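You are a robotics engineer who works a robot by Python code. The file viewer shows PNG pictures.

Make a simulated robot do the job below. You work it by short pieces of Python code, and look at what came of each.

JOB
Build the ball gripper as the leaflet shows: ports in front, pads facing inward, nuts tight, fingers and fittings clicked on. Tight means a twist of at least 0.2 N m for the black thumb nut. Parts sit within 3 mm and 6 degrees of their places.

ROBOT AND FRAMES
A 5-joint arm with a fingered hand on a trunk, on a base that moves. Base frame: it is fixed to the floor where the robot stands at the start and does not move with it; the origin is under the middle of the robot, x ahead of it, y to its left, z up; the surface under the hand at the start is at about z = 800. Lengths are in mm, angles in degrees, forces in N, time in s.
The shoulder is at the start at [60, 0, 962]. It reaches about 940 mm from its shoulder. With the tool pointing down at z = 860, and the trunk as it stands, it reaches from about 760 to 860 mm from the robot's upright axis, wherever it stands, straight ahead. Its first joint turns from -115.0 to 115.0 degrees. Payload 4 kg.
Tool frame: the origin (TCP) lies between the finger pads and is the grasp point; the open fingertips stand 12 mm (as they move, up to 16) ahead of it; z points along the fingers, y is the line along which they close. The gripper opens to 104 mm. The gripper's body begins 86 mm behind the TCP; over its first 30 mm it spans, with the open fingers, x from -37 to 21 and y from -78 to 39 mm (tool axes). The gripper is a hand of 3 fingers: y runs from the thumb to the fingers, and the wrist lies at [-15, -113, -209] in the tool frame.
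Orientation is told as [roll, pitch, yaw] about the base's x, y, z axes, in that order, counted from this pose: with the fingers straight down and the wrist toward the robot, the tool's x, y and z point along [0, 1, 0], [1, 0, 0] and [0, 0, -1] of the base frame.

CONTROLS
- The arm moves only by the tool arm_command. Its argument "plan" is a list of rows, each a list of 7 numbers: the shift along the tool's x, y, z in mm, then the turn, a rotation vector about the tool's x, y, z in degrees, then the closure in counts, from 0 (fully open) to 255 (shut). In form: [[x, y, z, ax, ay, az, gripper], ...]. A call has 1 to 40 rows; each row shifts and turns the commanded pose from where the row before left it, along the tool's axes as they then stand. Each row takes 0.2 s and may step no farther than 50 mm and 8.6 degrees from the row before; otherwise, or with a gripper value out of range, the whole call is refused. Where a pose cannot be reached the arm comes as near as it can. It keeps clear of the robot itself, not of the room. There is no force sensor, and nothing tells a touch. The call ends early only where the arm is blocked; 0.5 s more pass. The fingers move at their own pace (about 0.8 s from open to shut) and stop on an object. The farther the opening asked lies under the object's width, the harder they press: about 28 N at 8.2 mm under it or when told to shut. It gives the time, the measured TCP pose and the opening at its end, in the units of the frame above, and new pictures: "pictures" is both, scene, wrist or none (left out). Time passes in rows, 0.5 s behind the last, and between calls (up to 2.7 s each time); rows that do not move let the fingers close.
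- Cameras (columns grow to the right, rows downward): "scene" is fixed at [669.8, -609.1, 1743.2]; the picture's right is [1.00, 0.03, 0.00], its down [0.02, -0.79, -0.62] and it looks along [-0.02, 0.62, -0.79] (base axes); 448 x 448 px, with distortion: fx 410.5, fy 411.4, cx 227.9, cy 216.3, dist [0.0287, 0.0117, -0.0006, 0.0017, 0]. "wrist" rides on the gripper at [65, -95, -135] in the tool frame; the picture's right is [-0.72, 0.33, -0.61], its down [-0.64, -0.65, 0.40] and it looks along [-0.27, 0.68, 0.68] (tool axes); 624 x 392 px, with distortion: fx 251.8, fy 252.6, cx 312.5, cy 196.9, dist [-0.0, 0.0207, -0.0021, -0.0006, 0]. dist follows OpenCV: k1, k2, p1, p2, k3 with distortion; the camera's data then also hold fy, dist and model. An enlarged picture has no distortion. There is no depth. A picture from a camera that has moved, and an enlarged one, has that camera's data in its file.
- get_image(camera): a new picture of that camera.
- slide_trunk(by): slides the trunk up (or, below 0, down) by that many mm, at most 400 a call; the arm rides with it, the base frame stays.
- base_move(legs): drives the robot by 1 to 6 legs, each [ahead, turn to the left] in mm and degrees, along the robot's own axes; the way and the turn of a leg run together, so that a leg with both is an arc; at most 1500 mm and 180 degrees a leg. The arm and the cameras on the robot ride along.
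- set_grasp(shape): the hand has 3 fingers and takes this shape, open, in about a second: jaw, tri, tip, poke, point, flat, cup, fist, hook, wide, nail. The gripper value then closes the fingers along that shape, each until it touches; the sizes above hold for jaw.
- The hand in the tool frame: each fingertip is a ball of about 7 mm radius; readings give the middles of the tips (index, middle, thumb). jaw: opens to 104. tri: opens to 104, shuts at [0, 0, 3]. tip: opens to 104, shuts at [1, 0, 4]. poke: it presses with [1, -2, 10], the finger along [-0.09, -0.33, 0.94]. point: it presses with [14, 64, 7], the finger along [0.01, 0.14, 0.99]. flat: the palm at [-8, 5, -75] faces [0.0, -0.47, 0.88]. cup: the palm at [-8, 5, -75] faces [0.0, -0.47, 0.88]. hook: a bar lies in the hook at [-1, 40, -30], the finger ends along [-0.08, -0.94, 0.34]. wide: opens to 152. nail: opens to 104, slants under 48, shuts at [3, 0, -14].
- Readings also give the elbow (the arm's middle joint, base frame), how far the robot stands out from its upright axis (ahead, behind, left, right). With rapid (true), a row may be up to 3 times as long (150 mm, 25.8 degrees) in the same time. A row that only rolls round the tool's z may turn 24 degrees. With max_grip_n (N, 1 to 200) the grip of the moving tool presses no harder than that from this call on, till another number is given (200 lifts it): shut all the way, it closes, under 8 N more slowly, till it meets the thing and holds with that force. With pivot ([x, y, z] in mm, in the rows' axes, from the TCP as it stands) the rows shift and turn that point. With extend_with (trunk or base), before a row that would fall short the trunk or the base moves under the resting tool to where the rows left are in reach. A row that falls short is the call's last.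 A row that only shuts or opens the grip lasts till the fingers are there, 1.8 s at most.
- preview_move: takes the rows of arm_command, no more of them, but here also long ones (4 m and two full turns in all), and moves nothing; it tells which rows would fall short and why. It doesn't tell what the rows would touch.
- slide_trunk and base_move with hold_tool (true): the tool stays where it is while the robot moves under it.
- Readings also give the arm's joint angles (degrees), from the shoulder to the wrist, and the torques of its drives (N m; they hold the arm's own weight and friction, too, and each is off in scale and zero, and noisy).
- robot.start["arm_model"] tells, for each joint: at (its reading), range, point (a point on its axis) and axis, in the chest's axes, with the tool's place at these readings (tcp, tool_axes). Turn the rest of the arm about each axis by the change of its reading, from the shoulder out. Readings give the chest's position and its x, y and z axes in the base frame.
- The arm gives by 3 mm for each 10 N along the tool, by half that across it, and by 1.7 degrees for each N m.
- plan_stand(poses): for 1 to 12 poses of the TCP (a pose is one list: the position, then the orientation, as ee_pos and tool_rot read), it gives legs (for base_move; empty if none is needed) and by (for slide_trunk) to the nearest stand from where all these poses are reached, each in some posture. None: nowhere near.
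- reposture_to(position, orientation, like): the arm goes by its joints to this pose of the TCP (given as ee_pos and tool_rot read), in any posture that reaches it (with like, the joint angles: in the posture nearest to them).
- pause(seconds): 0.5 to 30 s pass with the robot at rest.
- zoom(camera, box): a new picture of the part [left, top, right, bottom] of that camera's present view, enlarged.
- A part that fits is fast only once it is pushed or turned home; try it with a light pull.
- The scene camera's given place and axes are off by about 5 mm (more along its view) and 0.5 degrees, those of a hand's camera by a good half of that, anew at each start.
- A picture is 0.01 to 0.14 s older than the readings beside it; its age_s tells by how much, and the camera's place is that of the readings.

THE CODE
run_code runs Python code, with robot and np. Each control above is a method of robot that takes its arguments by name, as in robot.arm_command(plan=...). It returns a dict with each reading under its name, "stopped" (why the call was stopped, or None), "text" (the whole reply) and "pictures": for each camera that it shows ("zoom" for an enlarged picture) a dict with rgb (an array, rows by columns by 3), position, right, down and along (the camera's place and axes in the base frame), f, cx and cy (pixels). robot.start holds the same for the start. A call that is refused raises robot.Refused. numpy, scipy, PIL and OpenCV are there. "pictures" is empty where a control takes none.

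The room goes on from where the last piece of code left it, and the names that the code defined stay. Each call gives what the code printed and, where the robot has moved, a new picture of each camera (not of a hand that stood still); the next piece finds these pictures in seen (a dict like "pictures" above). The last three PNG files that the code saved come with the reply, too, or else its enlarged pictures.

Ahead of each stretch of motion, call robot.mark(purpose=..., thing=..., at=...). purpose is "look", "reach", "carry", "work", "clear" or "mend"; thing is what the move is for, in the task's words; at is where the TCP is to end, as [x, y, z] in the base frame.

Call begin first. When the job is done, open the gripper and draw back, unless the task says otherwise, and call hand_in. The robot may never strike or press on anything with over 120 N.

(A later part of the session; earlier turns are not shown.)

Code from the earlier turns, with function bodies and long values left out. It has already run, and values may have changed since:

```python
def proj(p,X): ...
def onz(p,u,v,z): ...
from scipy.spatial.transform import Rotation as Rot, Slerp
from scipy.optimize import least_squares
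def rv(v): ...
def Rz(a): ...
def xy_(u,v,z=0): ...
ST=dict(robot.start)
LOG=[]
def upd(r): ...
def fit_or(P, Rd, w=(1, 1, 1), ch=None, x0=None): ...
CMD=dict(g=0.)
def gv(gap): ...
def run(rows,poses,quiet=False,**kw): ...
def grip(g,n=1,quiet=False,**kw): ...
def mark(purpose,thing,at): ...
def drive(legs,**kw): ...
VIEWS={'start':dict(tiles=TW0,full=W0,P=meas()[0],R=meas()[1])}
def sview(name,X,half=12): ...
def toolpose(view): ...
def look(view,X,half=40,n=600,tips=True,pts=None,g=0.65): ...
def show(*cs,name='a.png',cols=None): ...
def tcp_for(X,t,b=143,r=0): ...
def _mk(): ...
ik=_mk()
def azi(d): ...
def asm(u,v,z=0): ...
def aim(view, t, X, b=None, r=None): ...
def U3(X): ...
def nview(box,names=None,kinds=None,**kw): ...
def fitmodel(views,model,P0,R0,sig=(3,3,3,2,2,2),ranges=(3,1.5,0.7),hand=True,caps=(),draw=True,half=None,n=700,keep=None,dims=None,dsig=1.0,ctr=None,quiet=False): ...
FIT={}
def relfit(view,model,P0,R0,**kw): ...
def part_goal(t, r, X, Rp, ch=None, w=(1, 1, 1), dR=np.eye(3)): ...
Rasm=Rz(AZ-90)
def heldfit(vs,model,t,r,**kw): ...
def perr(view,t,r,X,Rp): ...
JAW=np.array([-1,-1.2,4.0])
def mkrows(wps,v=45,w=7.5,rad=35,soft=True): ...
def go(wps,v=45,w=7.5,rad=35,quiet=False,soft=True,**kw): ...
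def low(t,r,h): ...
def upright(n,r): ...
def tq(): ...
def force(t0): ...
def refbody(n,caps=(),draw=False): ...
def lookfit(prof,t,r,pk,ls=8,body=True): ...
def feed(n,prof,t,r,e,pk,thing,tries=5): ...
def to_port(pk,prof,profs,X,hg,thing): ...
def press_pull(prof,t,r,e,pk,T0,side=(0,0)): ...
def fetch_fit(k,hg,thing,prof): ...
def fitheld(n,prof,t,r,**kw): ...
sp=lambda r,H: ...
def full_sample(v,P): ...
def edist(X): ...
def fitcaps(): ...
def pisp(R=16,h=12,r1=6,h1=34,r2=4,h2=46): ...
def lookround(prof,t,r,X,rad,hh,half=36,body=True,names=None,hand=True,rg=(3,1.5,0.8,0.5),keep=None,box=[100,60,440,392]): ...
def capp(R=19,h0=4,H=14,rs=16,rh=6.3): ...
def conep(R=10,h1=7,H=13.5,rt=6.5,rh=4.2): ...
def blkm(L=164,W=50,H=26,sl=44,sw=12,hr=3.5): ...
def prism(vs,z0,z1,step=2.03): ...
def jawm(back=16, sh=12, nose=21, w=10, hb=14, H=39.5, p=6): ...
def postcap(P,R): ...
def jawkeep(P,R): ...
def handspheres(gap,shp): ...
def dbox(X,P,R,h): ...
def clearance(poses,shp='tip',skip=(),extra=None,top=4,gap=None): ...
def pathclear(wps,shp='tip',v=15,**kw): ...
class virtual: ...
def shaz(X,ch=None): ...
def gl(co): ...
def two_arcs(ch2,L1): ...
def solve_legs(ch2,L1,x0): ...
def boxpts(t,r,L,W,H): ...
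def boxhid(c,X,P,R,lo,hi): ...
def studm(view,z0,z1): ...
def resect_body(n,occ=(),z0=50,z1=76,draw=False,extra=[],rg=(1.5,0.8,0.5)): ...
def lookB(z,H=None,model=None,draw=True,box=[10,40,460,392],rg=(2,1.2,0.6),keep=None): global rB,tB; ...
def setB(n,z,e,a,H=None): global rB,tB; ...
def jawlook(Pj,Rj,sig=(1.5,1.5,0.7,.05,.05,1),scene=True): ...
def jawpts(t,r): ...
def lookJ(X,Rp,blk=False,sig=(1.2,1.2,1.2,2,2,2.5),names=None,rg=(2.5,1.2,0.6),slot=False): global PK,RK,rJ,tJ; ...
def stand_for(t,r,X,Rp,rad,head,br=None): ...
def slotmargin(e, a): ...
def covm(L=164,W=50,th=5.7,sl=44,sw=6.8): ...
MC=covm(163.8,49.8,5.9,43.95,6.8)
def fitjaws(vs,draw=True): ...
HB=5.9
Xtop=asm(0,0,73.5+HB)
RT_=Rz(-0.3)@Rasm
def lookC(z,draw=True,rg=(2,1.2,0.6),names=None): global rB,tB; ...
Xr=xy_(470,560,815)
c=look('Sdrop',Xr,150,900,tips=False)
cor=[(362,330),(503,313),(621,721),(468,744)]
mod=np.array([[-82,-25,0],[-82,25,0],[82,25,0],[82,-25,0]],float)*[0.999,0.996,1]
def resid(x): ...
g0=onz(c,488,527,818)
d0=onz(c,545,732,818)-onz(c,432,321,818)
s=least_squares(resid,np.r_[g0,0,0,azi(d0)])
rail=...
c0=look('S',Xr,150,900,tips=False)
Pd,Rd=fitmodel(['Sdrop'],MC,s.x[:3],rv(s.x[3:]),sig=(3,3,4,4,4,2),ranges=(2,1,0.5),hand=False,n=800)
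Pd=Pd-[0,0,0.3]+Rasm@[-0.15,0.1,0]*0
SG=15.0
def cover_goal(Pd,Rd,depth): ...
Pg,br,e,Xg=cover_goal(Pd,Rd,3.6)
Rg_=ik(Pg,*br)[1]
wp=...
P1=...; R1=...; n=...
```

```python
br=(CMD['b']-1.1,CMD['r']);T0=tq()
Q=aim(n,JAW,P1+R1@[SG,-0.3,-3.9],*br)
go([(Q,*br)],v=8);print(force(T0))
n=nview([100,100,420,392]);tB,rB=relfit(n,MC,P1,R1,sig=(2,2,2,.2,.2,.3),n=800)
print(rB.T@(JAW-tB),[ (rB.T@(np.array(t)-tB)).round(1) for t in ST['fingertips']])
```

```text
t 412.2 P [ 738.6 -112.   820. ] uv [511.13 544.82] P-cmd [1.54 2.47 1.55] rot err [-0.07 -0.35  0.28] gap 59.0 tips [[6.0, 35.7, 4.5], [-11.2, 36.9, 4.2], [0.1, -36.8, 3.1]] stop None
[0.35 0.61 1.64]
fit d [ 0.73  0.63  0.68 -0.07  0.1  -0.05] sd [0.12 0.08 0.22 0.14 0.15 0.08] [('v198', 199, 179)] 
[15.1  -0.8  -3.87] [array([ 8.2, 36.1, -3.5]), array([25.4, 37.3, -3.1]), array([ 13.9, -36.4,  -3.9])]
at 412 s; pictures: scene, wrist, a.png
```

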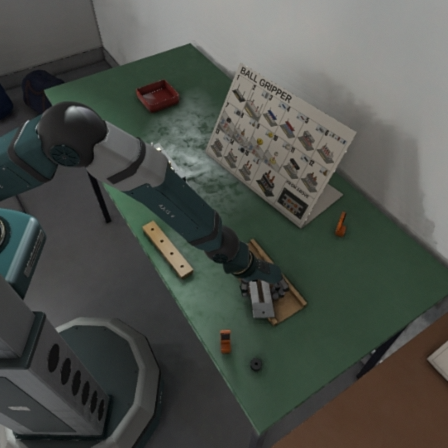

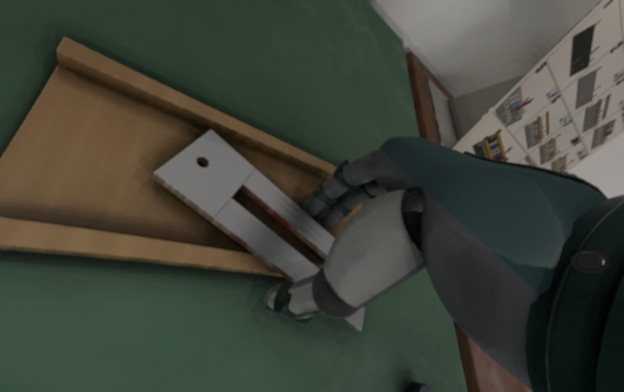

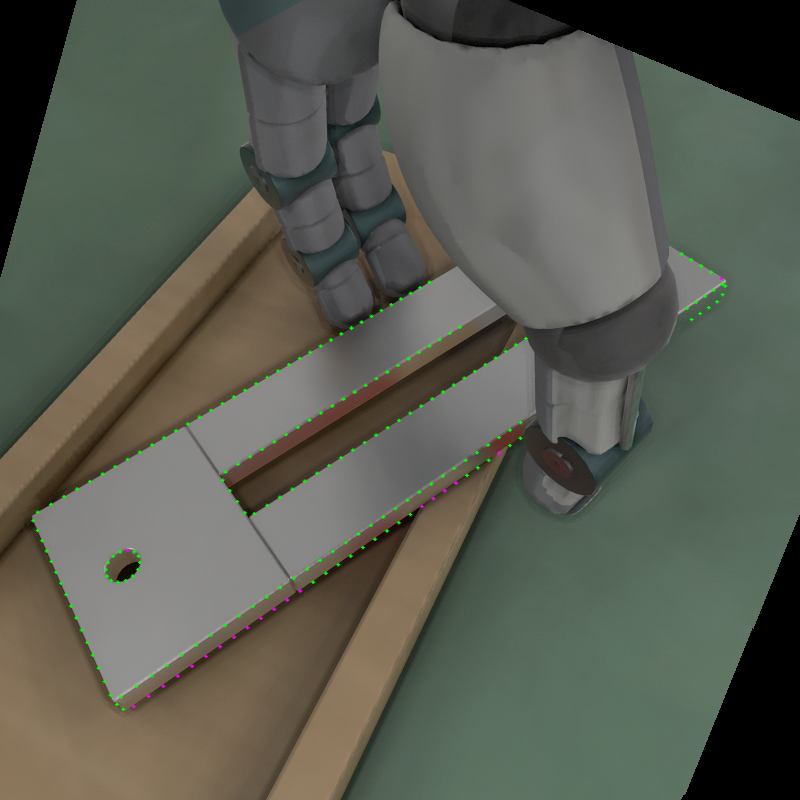

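```python
grip(255,max_grip_n=16)
def covcheck():
    global tB,rB
    n=nview([100,100,420,392]);P,R=toolpose(n);t0,r0=tB,rB;tB,rB=relfit(n,MC,P+R@tB,R@rB,sig=(2,2,2,2,2,2),n=700)
    print('gap',ST['finger_gap'],'moved',r0.T@(tB-t0),Rot.from_matrix(r0.T@rB).as_rotvec(degrees=True),'tips',[(rB.T@(np.array(t)-tB)).round(1) for t in ST['fingertips']]);return n
n=covcheck()
dep=[(rB.T@(np.array(t)-tB))[2] for t in ST['fingertips']]
if max(dep)<-2.0 and ST['finger_gap']>35:
    mark('carry','silver cover',Xtop+[0,0,1])
    brB=upright(n,rB);P0=CMD['P'].copy()
    go([(P0+[0,0,14],),(P0+[0,0,36],*brB)],v=14,rad=6);n=covcheck()
```

```text
t 413.3 P [ 738.9 -111.7  819.5] uv [511.05 545.23] P-cmd [1.84 2.77 1.05] rot err [-0.07 -0.35  0.28] gap 44.4 tips [[6.5, 29.4, 4.7], [-11.2, 29.9, 3.6], [0.6, -31.5, 2.7]] stop None
fit d [-1.13 -0.28  0.48 -0.07  0.1  -0.19] sd [0.12 0.1  0.21 0.21 0.23 0.11] [('v199', 201, 174)] 
gap 44.4 moved [ 0.19 -1.2   0.34] [-0.12 -0.04 -0.19] tips [array([ 7.4, 31.1, -4.2]), array([25.1, 31.5, -2.9]), array([ 13.3, -29.9,  -3.7])]
t 414.7 P [ 737.7 -113.4  855. ] uv [511.77 543.28] P-cmd [0.64 1.07 0.55] rot err [-0.11 -0.04  0.34] gap 43.0 tips [[5.7, 28.1, 4.3], [-10.9, 28.4, 4.0], [0.6, -31.5, 2.7]] stop None
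fit d [ 0.11 -2.04 -2.16 -0.04 -1.25  1.02] sd [0.22 0.14 0.32 0.34 0.36 0.21] [('v200', 199, 116)] 
gap 43.0 moved [ 2.04  0.13 -2.16] [ 1.25 -0.04  1.02] tips [array([ 6.7, 29.5, -2.3]), array([23.3, 29.5, -1.9]), array([ 10.8, -30.2,  -0.9])]
at 415 s; pictures: scene, wrist, a.png
```

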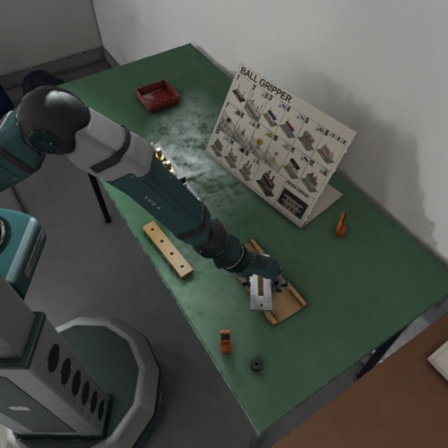

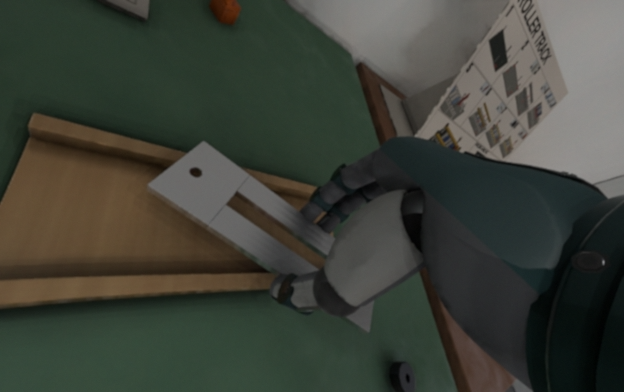

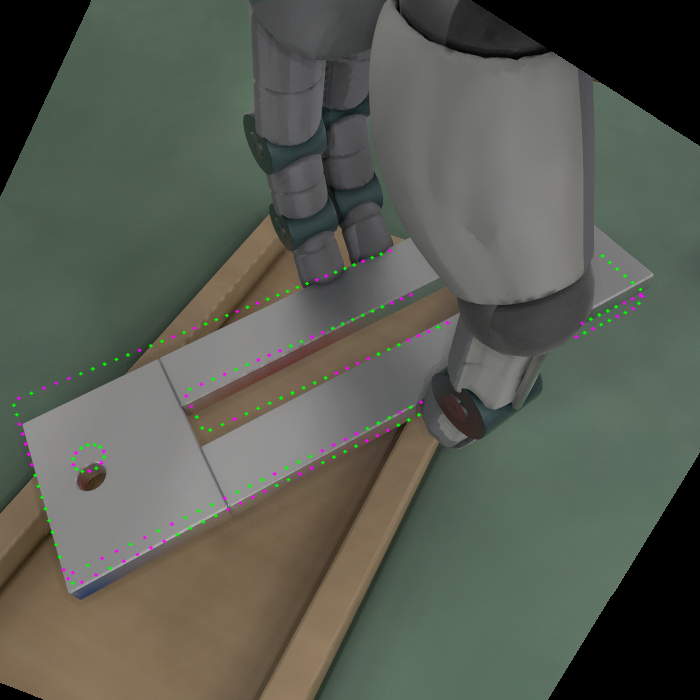

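```python
P,R=toolpose(n);sn='S'+n[1:];sview(sn,[P+R@(tB+rB@[s*95,t*35,0]) for s in(-1,1) for t in(-1,1)],10)
P_,R_=toolpose('v199');t0_,r0_=relfit('v199',MC,P1,R1,sig=(2,2,2,2,2,2),draw=False,quiet=True)
best=None
for pv in(-4,-7,-10):
    Rq=R@r0_@rv([0,pv,0]);Pq=P+R@(t0_+r0_@[SG,0,-3.5])-Rq@[SG,0,-3.0]
    Pq,Rq=fitmodel([n,sn],MC,Pq,Rq,sig=(3,3,3,4,5,3),ranges=(5,3,1.5,0.7),n=650)
    t_,r_=R.T@(Pq-P),R.T@Rq;print(Rot.from_matrix(r0_.T@r_).as_rotvec(degrees=True),[(r_.T@(np.array(t)-t_)).round(1) for t in ST['fingertips']])
    if pv==-7:best=(t_,r_,FIT['ims'])
show(*best[2])
```

```text
fit d [-0.74  0.01 -0.52 -2.49  0.4   0.29] sd [0.08 0.06 0.14 0.09 0.18 0.07] [('v200', 201, 165), ('S200', 128, 89)] 
[-0.38 -6.49  0.29] [array([ 8.3, 30.5, -2.4]), array([24.8, 30.7, -3.9]), array([ 13.1, -29.2,  -3.4])]
fit d [-0.72 -0.06  0.25  0.5   0.37  0.27] sd [0.08 0.06 0.14 0.09 0.18 0.07] [('v200', 201, 161), ('S200', 128, 90)] 
[-0.35 -6.5   0.29] [array([ 8.3, 30.5, -2.4]), array([24.8, 30.7, -3.9]), array([ 13.1, -29.2,  -3.3])]
fit d [-0.72 -0.1   1.04  3.5   0.36  0.23] sd [0.08 0.06 0.14 0.09 0.18 0.07] [('v200', 201, 162), ('S200', 128, 90)] 
[-0.35 -6.5   0.29] [array([ 8.3, 30.4, -2.4]), array([24.8, 30.7, -3.9]), array([ 13.1, -29.2,  -3.3])]
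at 415 s; pictures: a.png
```

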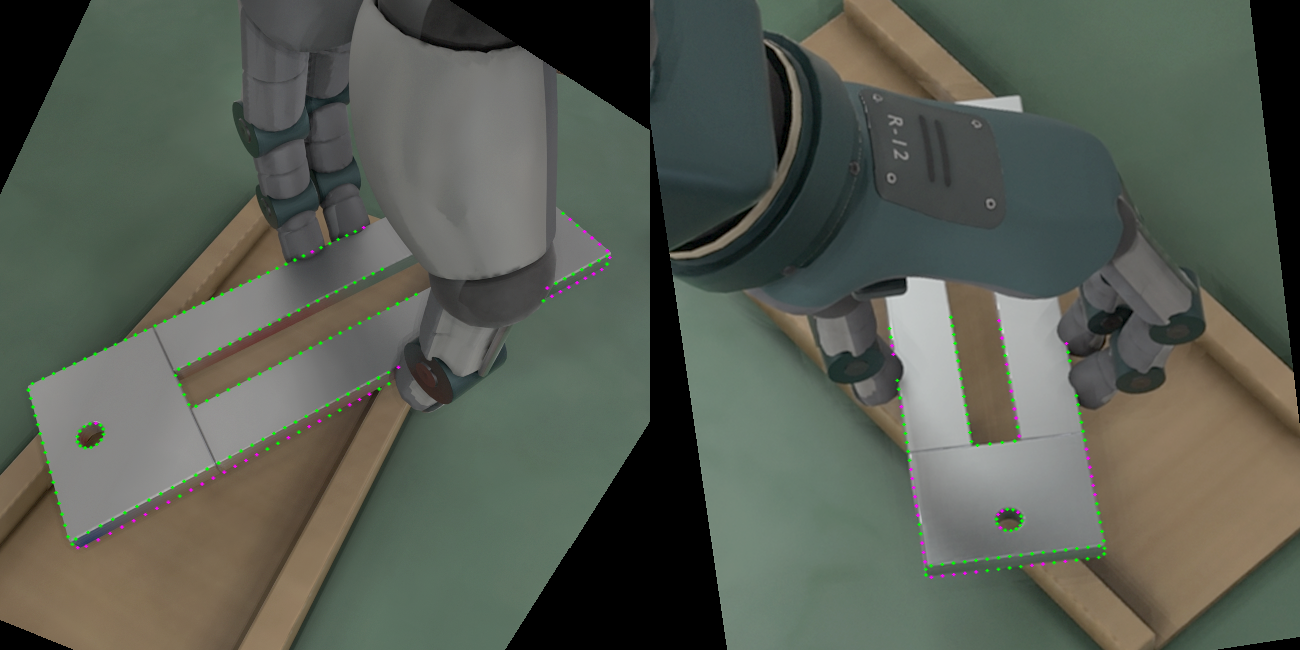

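```python
tB,rB=best[:2];print('weight',force(T0))
grip(255,n=4,max_grip_n=22)
def covcheck2(rg=(4,2.5,1.5,0.7)):
    global tB,rB
    n=nview([100,100,420,392]);P,R=toolpose(n);sn='S'+n[1:];sview(sn,[P+R@(tB+rB@[s*95,t*35,0]) for s in(-1,1) for t in(-1,1)],10)
    t0,r0=tB,rB;tB,rB=heldfit([n,sn],MC,tB,rB,sig=(2,2,2,3,4,3),ranges=rg,n=650)
    print('gap',ST['finger_gap'],'moved',r0.T@(tB-t0),Rot.from_matrix(r0.T@rB).as_rotvec(degrees=True),'tips',[(rB.T@(np.array(t)-tB)).round(1) for t in ST['fingertips']]);return n
n=covcheck2()
```

```text
weight [-0.98 -0.5  -1.75]
t 415.6 P [ 737.7 -113.4  854.9] uv [511.77 543.28] P-cmd [0.64 1.07 0.45] rot err [-0.11 -0.04  0.34] gap 41.2 tips [[5.7, 28.1, 4.3], [-10.9, 28.4, 4.0], [0.6, -31.5, 2.7]] stop None
fit d [ 0.14 -0.19 -0.19 -0.3  -0.37 -0.39] sd [0.08 0.06 0.15 0.1  0.18 0.07] [('v201', 201, 159), ('S201', 128, 91)] 
gap 41.2 moved [ 0.17  0.14 -0.21] [ 0.32 -0.29 -0.44] tips [array([ 7.9, 30.4, -2.4]), array([24.4, 30.7, -4. ]), array([ 13.1, -29.2,  -3. ])]
at 416 s; pictures: scene, wrist, a.png
```

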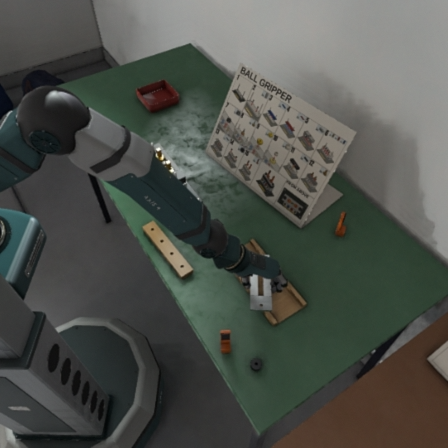

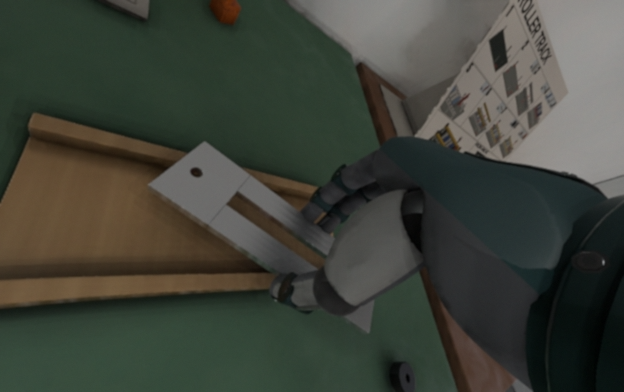

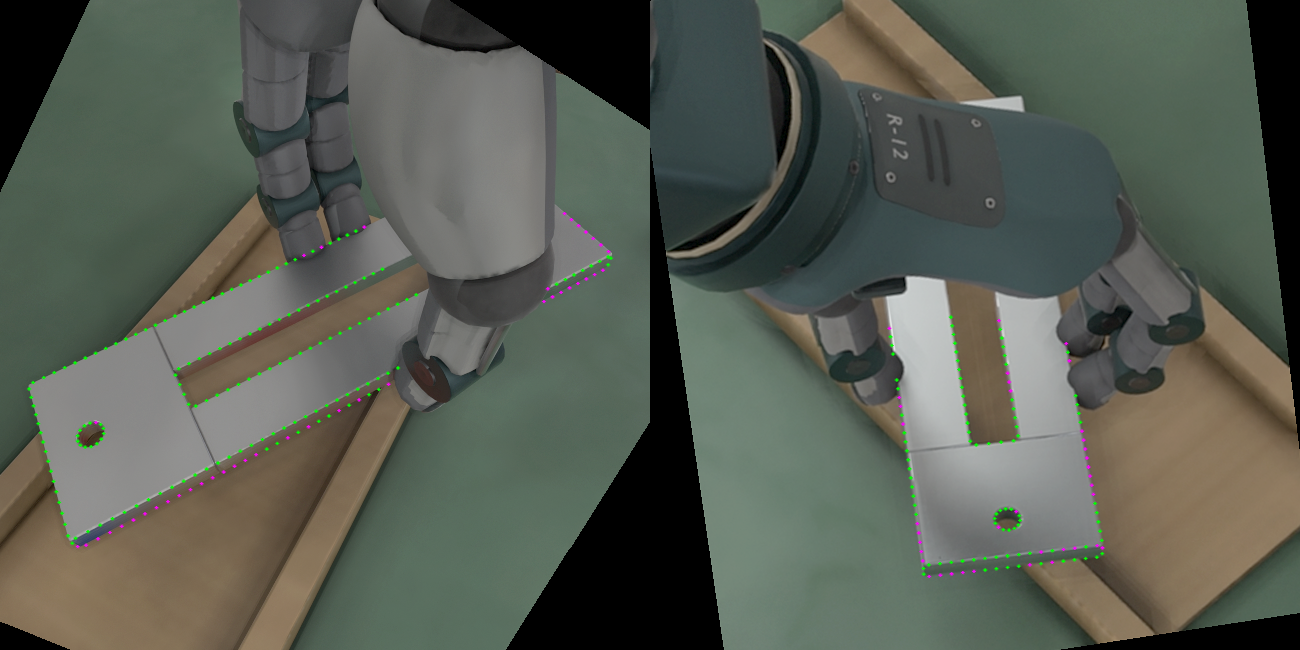

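```python
upd(robot.pause(seconds=2.0));print(ST['clock'])
n=covcheck2(rg=(2,1.2,0.6))
```

```text
417.6
fit d [-0.02  0.    0.02 -0.03  0.03  0.01] sd [0.08 0.06 0.15 0.09 0.18 0.07] [('v202', 200, 163), ('S202', 128, 85)] 
gap 41.2 moved [ 0.   -0.02  0.02] [-0.03 -0.03  0.01] tips [array([ 7.9, 30.4, -2.4]), array([24.4, 30.7, -4. ]), array([ 13.1, -29.2,  -3.1])]
at 418 s; pictures: scene, wrist, a.png
```

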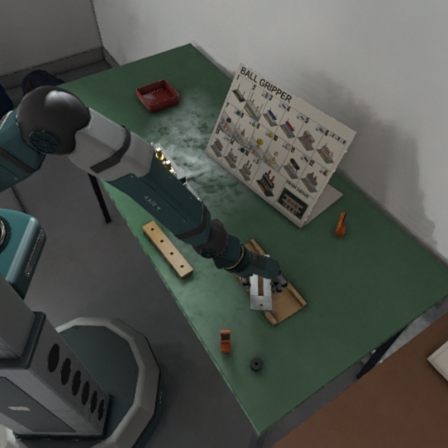

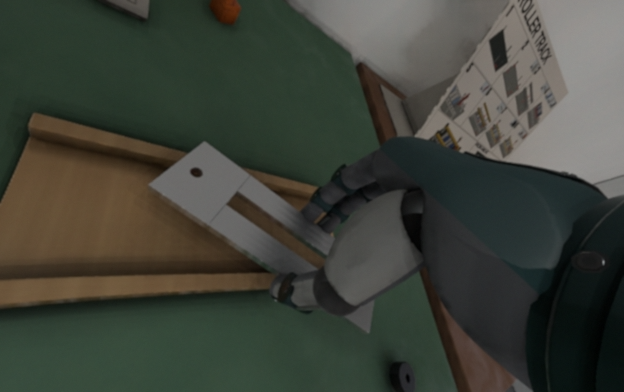

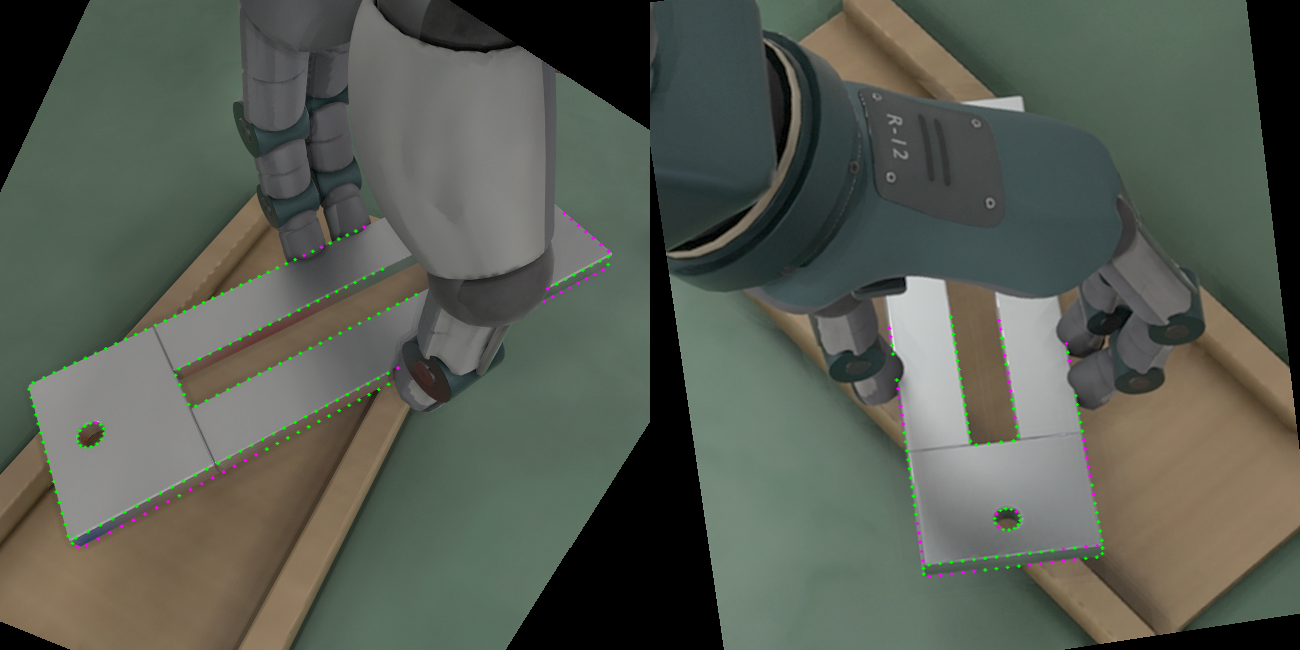

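```python
brB=upright(n,rB);print(brB)
def yaw_after(L):
    with virtual([[L,0]]):
        Q,x,e=part_goal(low(tB,rB,HB),rB,asm(0,0.2,105),RT_,None,(1,1,0.01))
    return (Rasm.T@e)[2]
y0,y1=yaw_after(0.01),yaw_after(40);L=-y0/(y1-y0)*40;print(y0,y1,L)
drive([[L,0]])
if ST['finger_gap']>35:n=covcheck2()
```

```text
[141.01  10.36]
1.1028522542070074 -2.486709981666315 12.289545986252433
base [217.87  14.01] 1132.2 heading 55.26
t 418.4 P [ 738.3 -105.7  855. ] uv [505.77 548.14] P-cmd [0. 0. 0.] rot err [ 0.17  0.21 -0.23] gap 41.2 tips [[5.7, 28.1, 4.3], [-10.9, 28.4, 4.0], [0.6, -31.5, 2.7]] stop None
fit d [ 0.96  0.44 -1.43 -0.35 -0.91 -0.18] sd [0.08 0.07 0.14 0.1  0.19 0.06] [('v203', 202, 185), ('S203', 132, 79)] 
gap 41.2 moved [-0.62  0.97 -1.36] [ 0.88 -0.34 -0.29] tips [array([ 8.3, 29.4, -1.6]), array([24.9, 29.8, -3.3]), array([ 13.9, -30.1,  -1.3])]
at 418 s; pictures: scene, wrist, a.png
```

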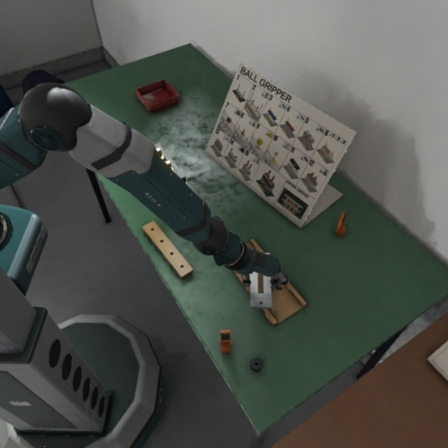

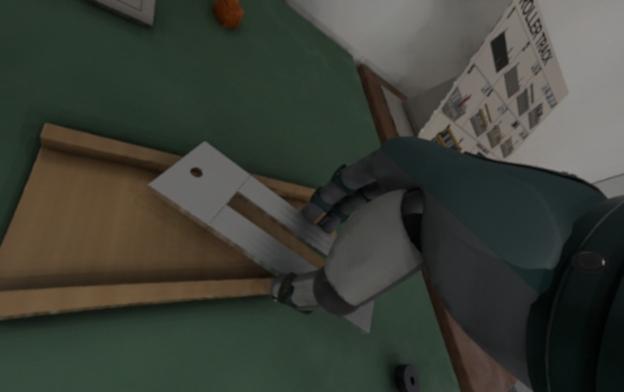

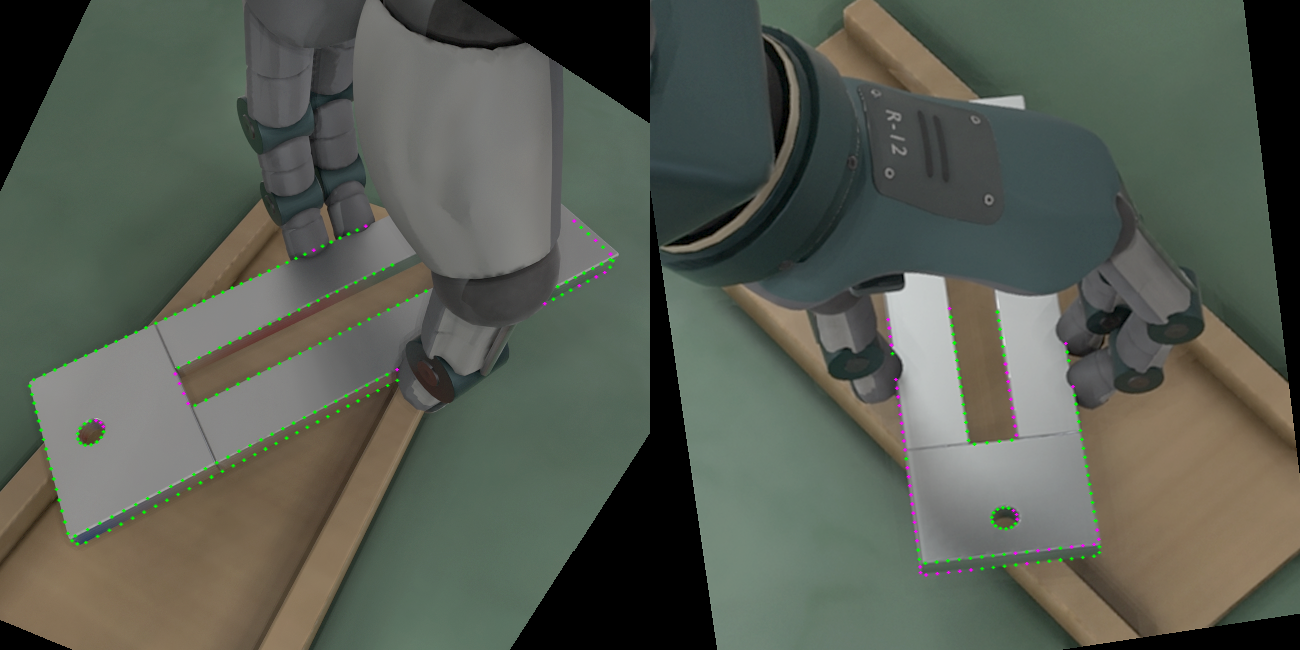

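```python
for v in('v193','v194','v199','v200','v202','v203'):
    P,R=toolpose(v)
    if v in('v193','v194'):t_,r_=np.array([-0.5,-2.6,1.5]),R.T@Rz(azi(R[:,1])-90)
    elif v=='v199':t_,r_=t0_,r0_
    else:t_,r_=tB,rB
    for it in range(3):t_,r_=relfit(v,MC,P+R@t_,R@r_,sig=(5,5,5,5,5,5),ranges=(1.5,0.7,0.5),draw=False,quiet=True)
    print(v,t_,Rot.from_matrix(r_@np.diag([-1,1,-1])).as_rotvec(degrees=True),[(r_.T@(np.array(t)-t_)).round(1) for t in VIEWS[v]['tips']])
```

```text
v193 [-0.25 -2.6   1.02] [ -0.06 -10.03   0.12] [array([-7.2, 30.9, -2. ]), array([10. , 30.5, -4.5]), array([ -0.3, -28.6,  -1.9])]
v194 [-0.17 -2.42  2.13] [-0.3  -9.51 -0.02] [array([-6.8, 30.7, -1.1]), array([10.3, 30.3, -3.5]), array([ -0.1, -28.8,  -0.7])]
v199 [13.88 -1.55 -0.35] [1.55 0.35 0.06] [array([ 7.4, 31.1, -4.2]), array([25.1, 31.6, -2.9]), array([ 13.3, -29.8,  -3.8])]
v200 [14.12 -2.45  1.55] [ 1.94 -6.27 -0.23] [array([ 8.2, 30.6, -2.6]), array([24.8, 30.9, -4.1]), array([ 13.1, -29. ,  -3.6])]
v202 [13.99 -2.3   1.78] [ 1.53 -6.72  0.23] [array([ 7.9, 30.5, -2.7]), array([24.4, 30.9, -4.3]), array([ 13.3, -29.1,  -3.3])]
v203 [13.97 -2.27  1.77] [ 1.49 -6.65  0.25] [array([ 7.8, 30.5, -2.7]), array([24.4, 30.9, -4.3]), array([ 13.3, -29.1,  -3.2])]
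at 418 s; pictures: none, as the robot has not moved
```

```python
tB,rB=t_,r_
def smooth(wps,n,rad=35):
    # the same path, with a gentle start and stop
    rows,poses=mkrows(wps,v=2,w=0.5,rad=rad,soft=False);O=np.array([np.r_[CMD['P'],CMD['b'],CMD['r'],CMD['g']]]+[o for o,_ in poses])
    s=np.r_[0,np.cumsum(np.maximum(np.linalg.norm(np.diff(O[:,:3],axis=0),axis=1)/2,np.abs(np.diff(O[:,3:5],axis=0)).max(1)/0.5)+1e-9)];u=np.arange(1,n+1)/n;u=(u-np.sin(2*np.pi*u)/(2*np.pi))*0.6+0.4*(3*u*u-2*u**3)
    out=np.stack([np.interp(u*s[-1],s,O[:,j]) for j in range(6)],1);rows=[];poses=[];P=CMD['P'];R=CMD['R']
    for o in out:
        q,Rn,ok=ik(o[:3],o[3],o[4]);assert ok
        rows.append([float(x) for x in np.r_[R.T@(o[:3]-P),np.degrees(Rot.from_matrix(R.T@Rn).as_rotvec()),np.clip(o[5],0,255)]]);P=o[:3];R=Rn;poses.append((o,Rn))
    return rows,poses
Q,x,e=part_goal(low(tB,rB,HB),rB,asm(0,0.2,109),RT_,None,(1,1,1));print(x,Rasm.T@e)
wp=[(xy_(400,540,900),*x),(xy_(265,528,962),*x),(Q+xy_(25,0,16),*x),(Q,*x)]
rows,poses=smooth(wp,24,rad=50);print(np.round([np.linalg.norm(r[:3]) for r in rows]))
if clearance([(o[:3],R,o[5]) for o,R in poses],'jaw',extra=boxpts(tB,rB,164,50,6),gap=44)>6:
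    run(rows,poses)
    if ST['finger_gap']>35:
        n=nview([100,100,420,392]);P,R=toolpose(n);tB,rB=relfit(n,MC,P+R@tB,R@rB,sig=(3,3,3,4,4,4),ranges=(4,2.5,1.5,0.7),draw=False);print([(rB.T@(np.array(t)-tB)).round(1) for t in ST['fingertips']])
        n,e,a=lookC(109)
```

```text
[141.02  10.68] [-0.01  0.05  0.04]
[ 1.  4.  7. 10. 14. 18. 22. 25. 29. 31. 33. 34. 34. 33. 31. 29. 25. 22. 18. 14. 10.  7.  4.  1.]
clearance [('postL', (10.4, 'part')), ('postR', (10.5, 'part')), ('studR', (15.8, 'part')), ('studL', (15.9, 'part'))]
t 423.5 P [476.8 236.2 949.7] uv [ 75.86 526.66] P-cmd [ 1.69  2.1  -0.64] rot err [-0.17  0.24 -0.35] gap 41.1 tips [[5.7, 28.1, 4.3], [-10.9, 28.4, 4.0], [-1.6, -30.3, 2.9]] stop None
fit d [ 0.23  0.14 -1.54 -3.58 -2.32  0.14] sd [0.08 0.16 0.15 0.16 0.27 0.14] [('v204', 203, 184)] 
[array([ 7.8, 30.2, -1.7]), array([24.1, 30.5, -4.5]), array([ 15.1, -28.2,  -3.3])]
resect [-0.08 -0.59 -0.31  0.01 -0.1   0.04] {'boltFR': 0.11, 'labFL': 0.1, 'labFR': 0.09, 'pB': 0.17, 'pR': 0.24}
fit d [ 0.35  0.89 -1.17  0.06 -0.62 -0.11] sd [0.06 0.14 0.19 0.09 0.17 0.06] [('v205', 203, 191), ('S205', 159, 99)] 
v205 part error uvz [-0.67  3.2  -2.79] rot [ 0.37 -4.54 -0.56]
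at 424 s; pictures: scene, wrist, a.png
```

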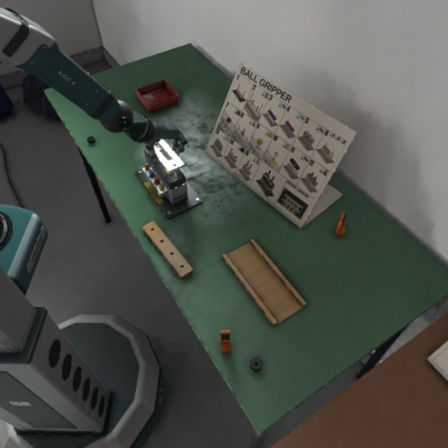

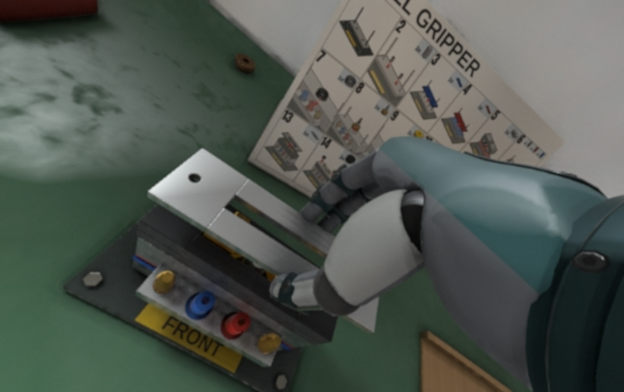

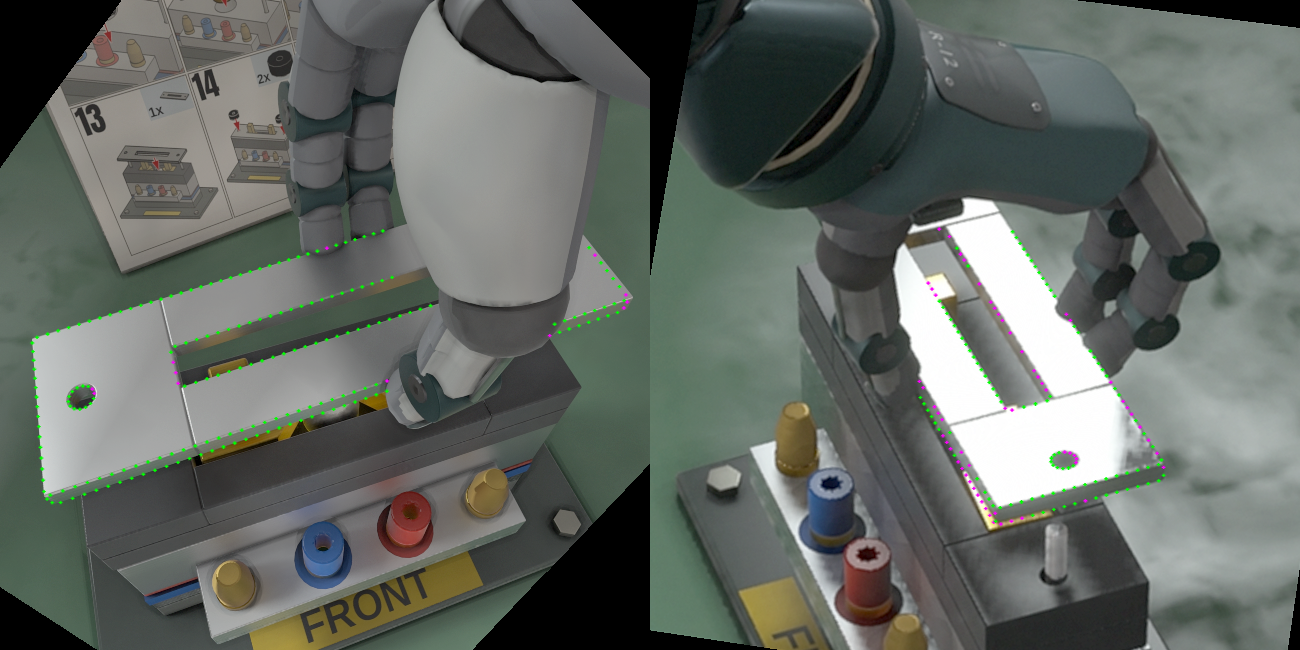

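```python
def cov_err(n,z):
    e,a=perr(n,low(tB,rB,HB),rB,asm(0,0,z),Rasm)
    print('v at studL,postL,postR,studR',[round(e[1]+s*np.radians(a[2]),2) for s in(-70,-31,31,70)],'z',[round(z+e[2]-s*np.radians(a[1]),1) for s in(-70,-31,31,70)]);return e,a
def lookC2(z):
    global tB,rB
    n=nview([100,100,440,392],['boltFL','boltFR','labFL','labFR','pB','pR']);sn='S'+n[1:];P,R=toolpose(n);sview(sn,[P+R@(tB+rB@[s*90,0,dz]) for s in(-1,1) for dz in(25,-35)],8)
    tB,rB=relfit(n,MC,P+R@tB,R@rB,sig=(3,3,3,4,4,4),ranges=(3,1.5,0.7),draw=False,quiet=True);print('tips',[(rB.T@(np.array(t)-tB))[2].round(1) for t in ST['fingertips']],'gap',ST['finger_gap']);cov_err(n,z)
    tB,rB=heldfit([n,sn],MC,tB,rB,sig=(1,1,1,1,1,1),ranges=(1.2,0.6),n=650);e,a=cov_err(n,z);return n,e,a
run(*smooth([(CMD['P']+xy_(0.5,-2.6,-2.4),)],4),quiet=True)
n,e,a=lookC2(103);T0=tq()
```

```text
resect [ 0.15 -0.48 -0.11  0.02 -0.09  0.04] {'boltFR': 0.11, 'labFL': 0.1, 'labFR': 0.09, 'pB': 0.13, 'pR': 0.2}
tips [np.float64(-1.6), np.float64(-4.5), np.float64(-3.3)] gap 41.1
v206 part error uvz [0.1  0.34 1.37] rot [-0.11 -4.41 -0.42]
v at studL,postL,postR,studR [np.float64(0.85), np.float64(0.57), np.float64(0.12), np.float64(-0.17)] z [np.float64(99.0), np.float64(102.0), np.float64(106.8), np.float64(109.8)]
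fit d [ 0.33  0.7  -1.    0.14 -0.53 -0.08] sd [0.06 0.14 0.19 0.09 0.17 0.06] [('v206', 203, 193), ('S206', 151, 96)] 
v206 part error uvz [-0.27  1.06  0.37] rot [ 0.4  -4.6  -0.52]
v at studL,postL,postR,studR [np.float64(1.69), np.float64(1.34), np.float64(0.78), np.float64(0.43)] z [np.float64(97.8), np.float64(100.9), np.float64(105.9), np.float64(109.0)]
at 425 s; pictures: scene, wrist, a.png
```

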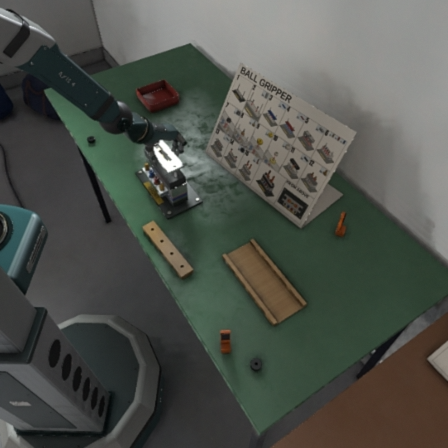

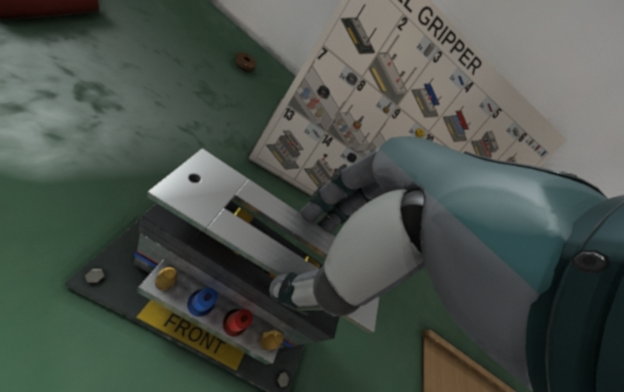

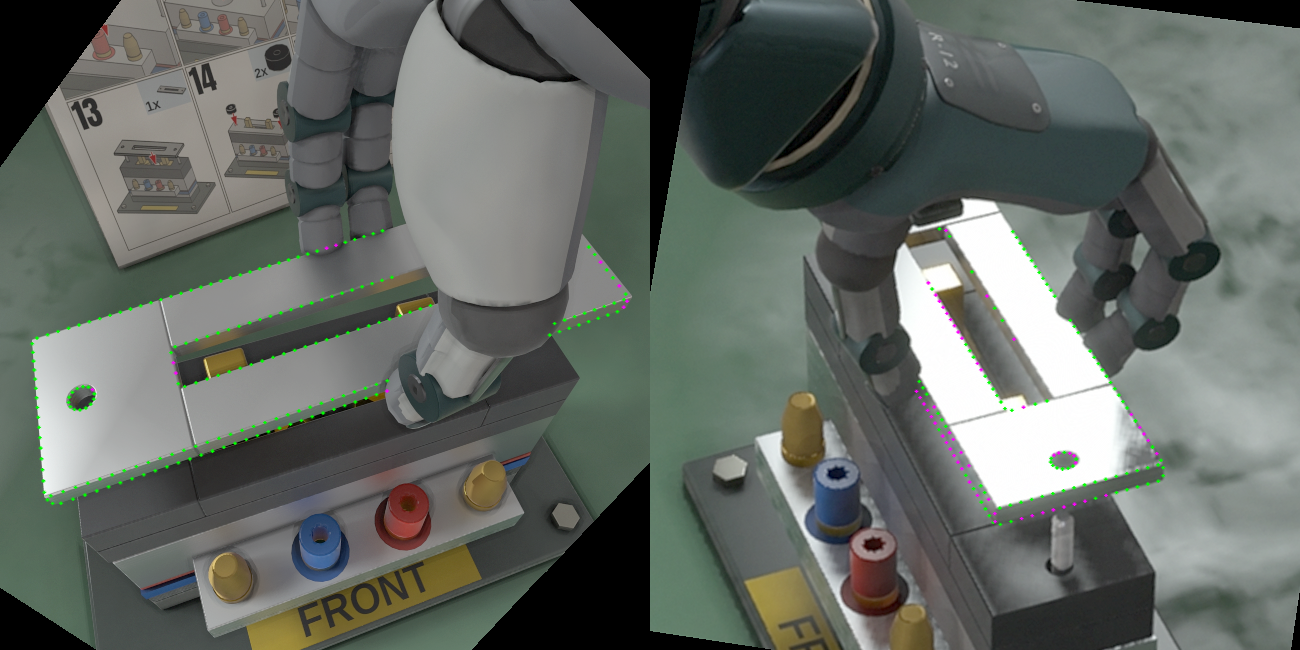

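```python
P0=CMD['P'].copy()
run(*smooth([(P0+xy_(0,-0.15,-2.5),),(P0+xy_(0,-0.45,-6),)],6,rad=1),quiet=True);print(force(T0))
n,e,a=lookC2(97)
```

```text
[ 0.55  2.14 -1.6 ]
resect [ 0.57 -0.39 -0.66  0.03 -0.12  0.06] {'boltFR': 0.09, 'labFL': 0.08, 'labFR': 0.1, 'pB': 0.21, 'pR': 0.26}
tips [np.float64(-2.3), np.float64(-4.3), np.float64(-1.7)] gap 40.8
v207 part error uvz [-0.57 -0.3   2.2 ] rot [ 0.11 -1.37  0.09]
v at studL,postL,postR,studR [np.float64(-0.41), np.float64(-0.35), np.float64(-0.25), np.float64(-0.19)] z [np.float64(97.5), np.float64(98.5), np.float64(99.9), np.float64(100.9)]
fit d [ 0.23  0.6  -0.77  0.01 -0.38 -0.15] sd [0.05 0.14 0.18 0.09 0.17 0.06] [('v207', 202, 190), ('S207', 143, 90)] 
v207 part error uvz [-0.91  0.26  1.42] rot [ 0.43 -1.57 -0.06]
v at studL,postL,postR,studR [np.float64(0.34), np.float64(0.29), np.float64(0.23), np.float64(0.18)] z [np.float64(96.5), np.float64(97.6), np.float64(99.3), np.float64(100.3)]
at 427 s; pictures: scene, wrist, a.png
```

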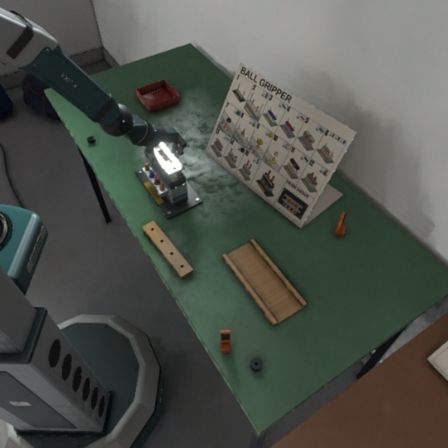

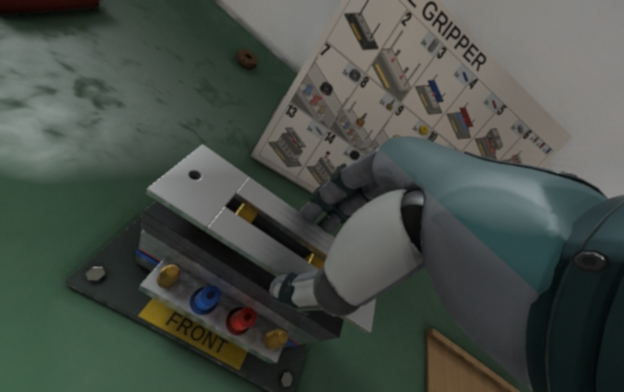

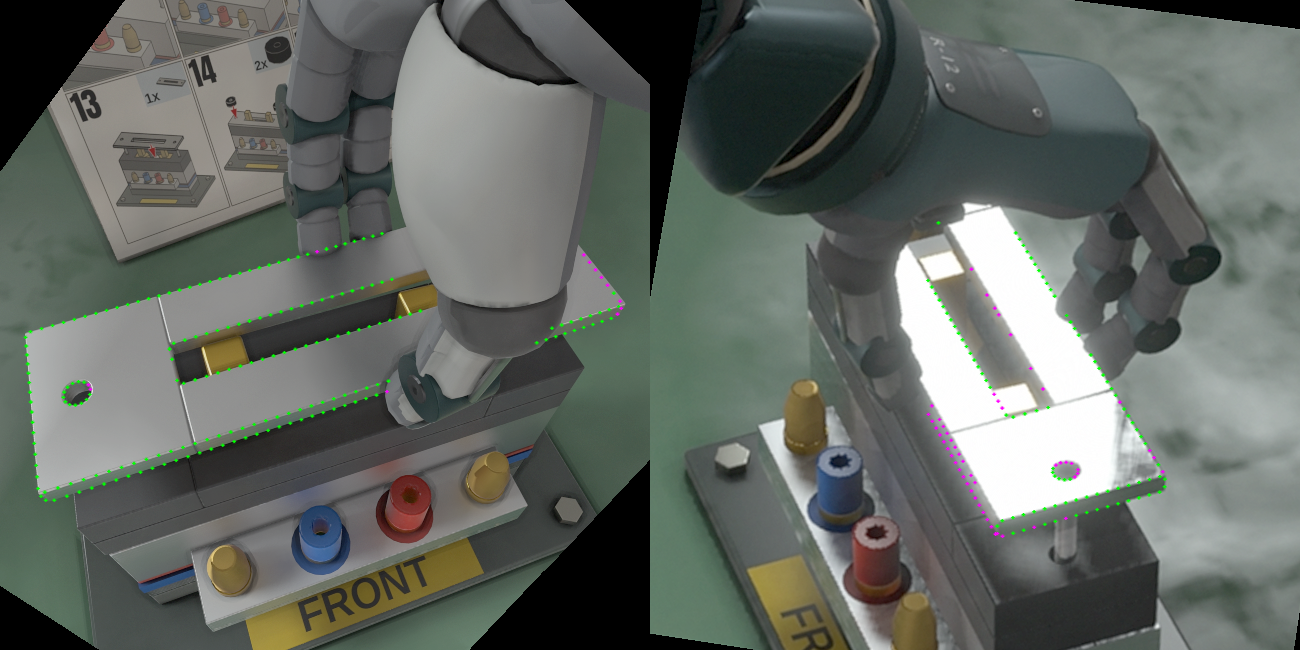

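```python
P,R=toolpose(n);Pc,Rc=P+R@tB,R@rB
ims=[]
for s_ in(-31,31):
    X=asm(s_,0,99);pts=[Pc+Rc@[s_+dx,y,z] for dx in(-12,-9,9,12) for y in(-6.8,6.8) for z in(0,-5.9)]
    ims+=[look(n,X,16,560,tips=False,pts=pts)]
for s_ in(-31,31):ims+=[look('S'+n[1:],asm(s_,0,99),16,560,tips=False,g=1.0)]
show(*ims,cols=2)
JS2=fitjaws(['v195','S195'],draw=False)
```

```text
fit d [1.44 0.06 0.01 0.04 0.   0.37] sd [0.1  0.12 0.12 0.22 0.2  0.36] [('v195', 79, 66), ('S195', 77, 59)] 
jaw [-30.73   1.22  59.31] yaw 0.37
fit d [-0.52  0.88  0.4  -0.04 -0.13 -2.44] sd [0.09 0.1  0.11 0.21 0.19 0.41] [('v195', 82, 59), ('S195', 89, 70)] 
jaw [30.48  0.07 59.7 ] yaw -2.44
at 427 s; pictures: a.png
```

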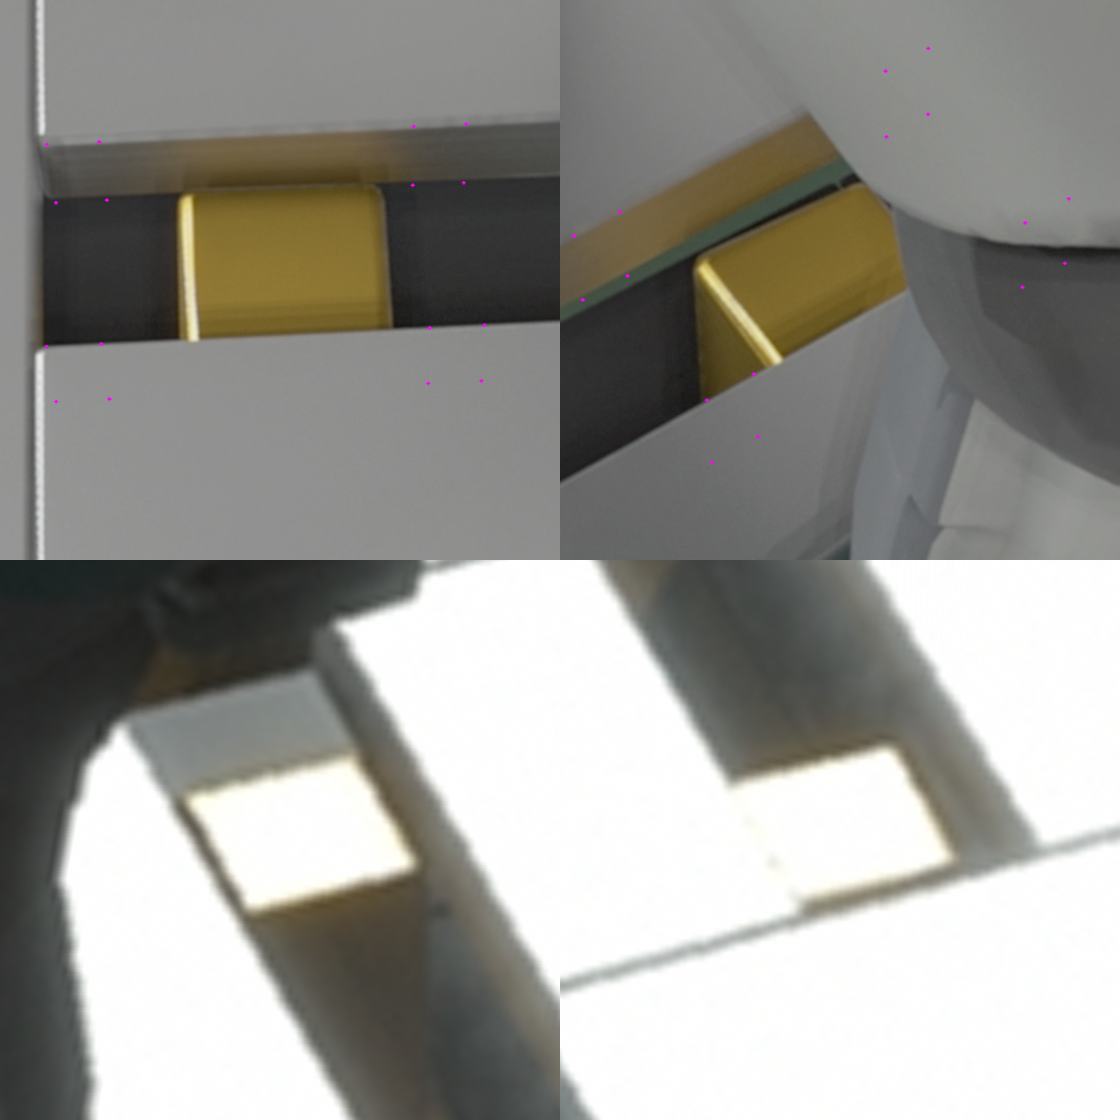

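```python
P0=CMD['P'].copy()
run(*smooth([(P0+xy_(0.3,0.6,0.2),),(P0+xy_(0.4,0.6,-3.8),)],7,rad=0.3),quiet=True);print(force(T0))
n,e,a=lookC2(94)
```

```text
[-1.46  2.22 -3.22]
resect [ 0.12  0.5  -0.85  0.04 -0.11  0.05] {'boltFR': 0.09, 'labFL': 0.08, 'labFR': 0.09, 'pB': 0.18, 'pR': 0.22}
tips [np.float64(-1.9), np.float64(-4.6), np.float64(-1.6)] gap 40.6
v208 part error uvz [0.24 0.08 1.26] rot [ 0.17 -3.88  0.12]
v at studL,postL,postR,studR [np.float64(-0.07), np.float64(0.01), np.float64(0.14), np.float64(0.22)] z [np.float64(90.5), np.float64(93.2), np.float64(97.4), np.float64(100.0)]
fit d [ 0.28  0.56 -0.79  0.1  -0.35 -0.03] sd [0.05 0.14 0.19 0.09 0.17 0.06] [('v208', 202, 187), ('S208', 160, 93)] 
v208 part error uvz [-0.05  0.66  0.48] rot [ 0.51 -3.99  0.08]
v at studL,postL,postR,studR [np.float64(0.56), np.float64(0.62), np.float64(0.7), np.float64(0.76)] z [np.float64(89.6), np.float64(92.3), np.float64(96.6), np.float64(99.4)]
at 429 s; pictures: scene, wrist, a.png
```

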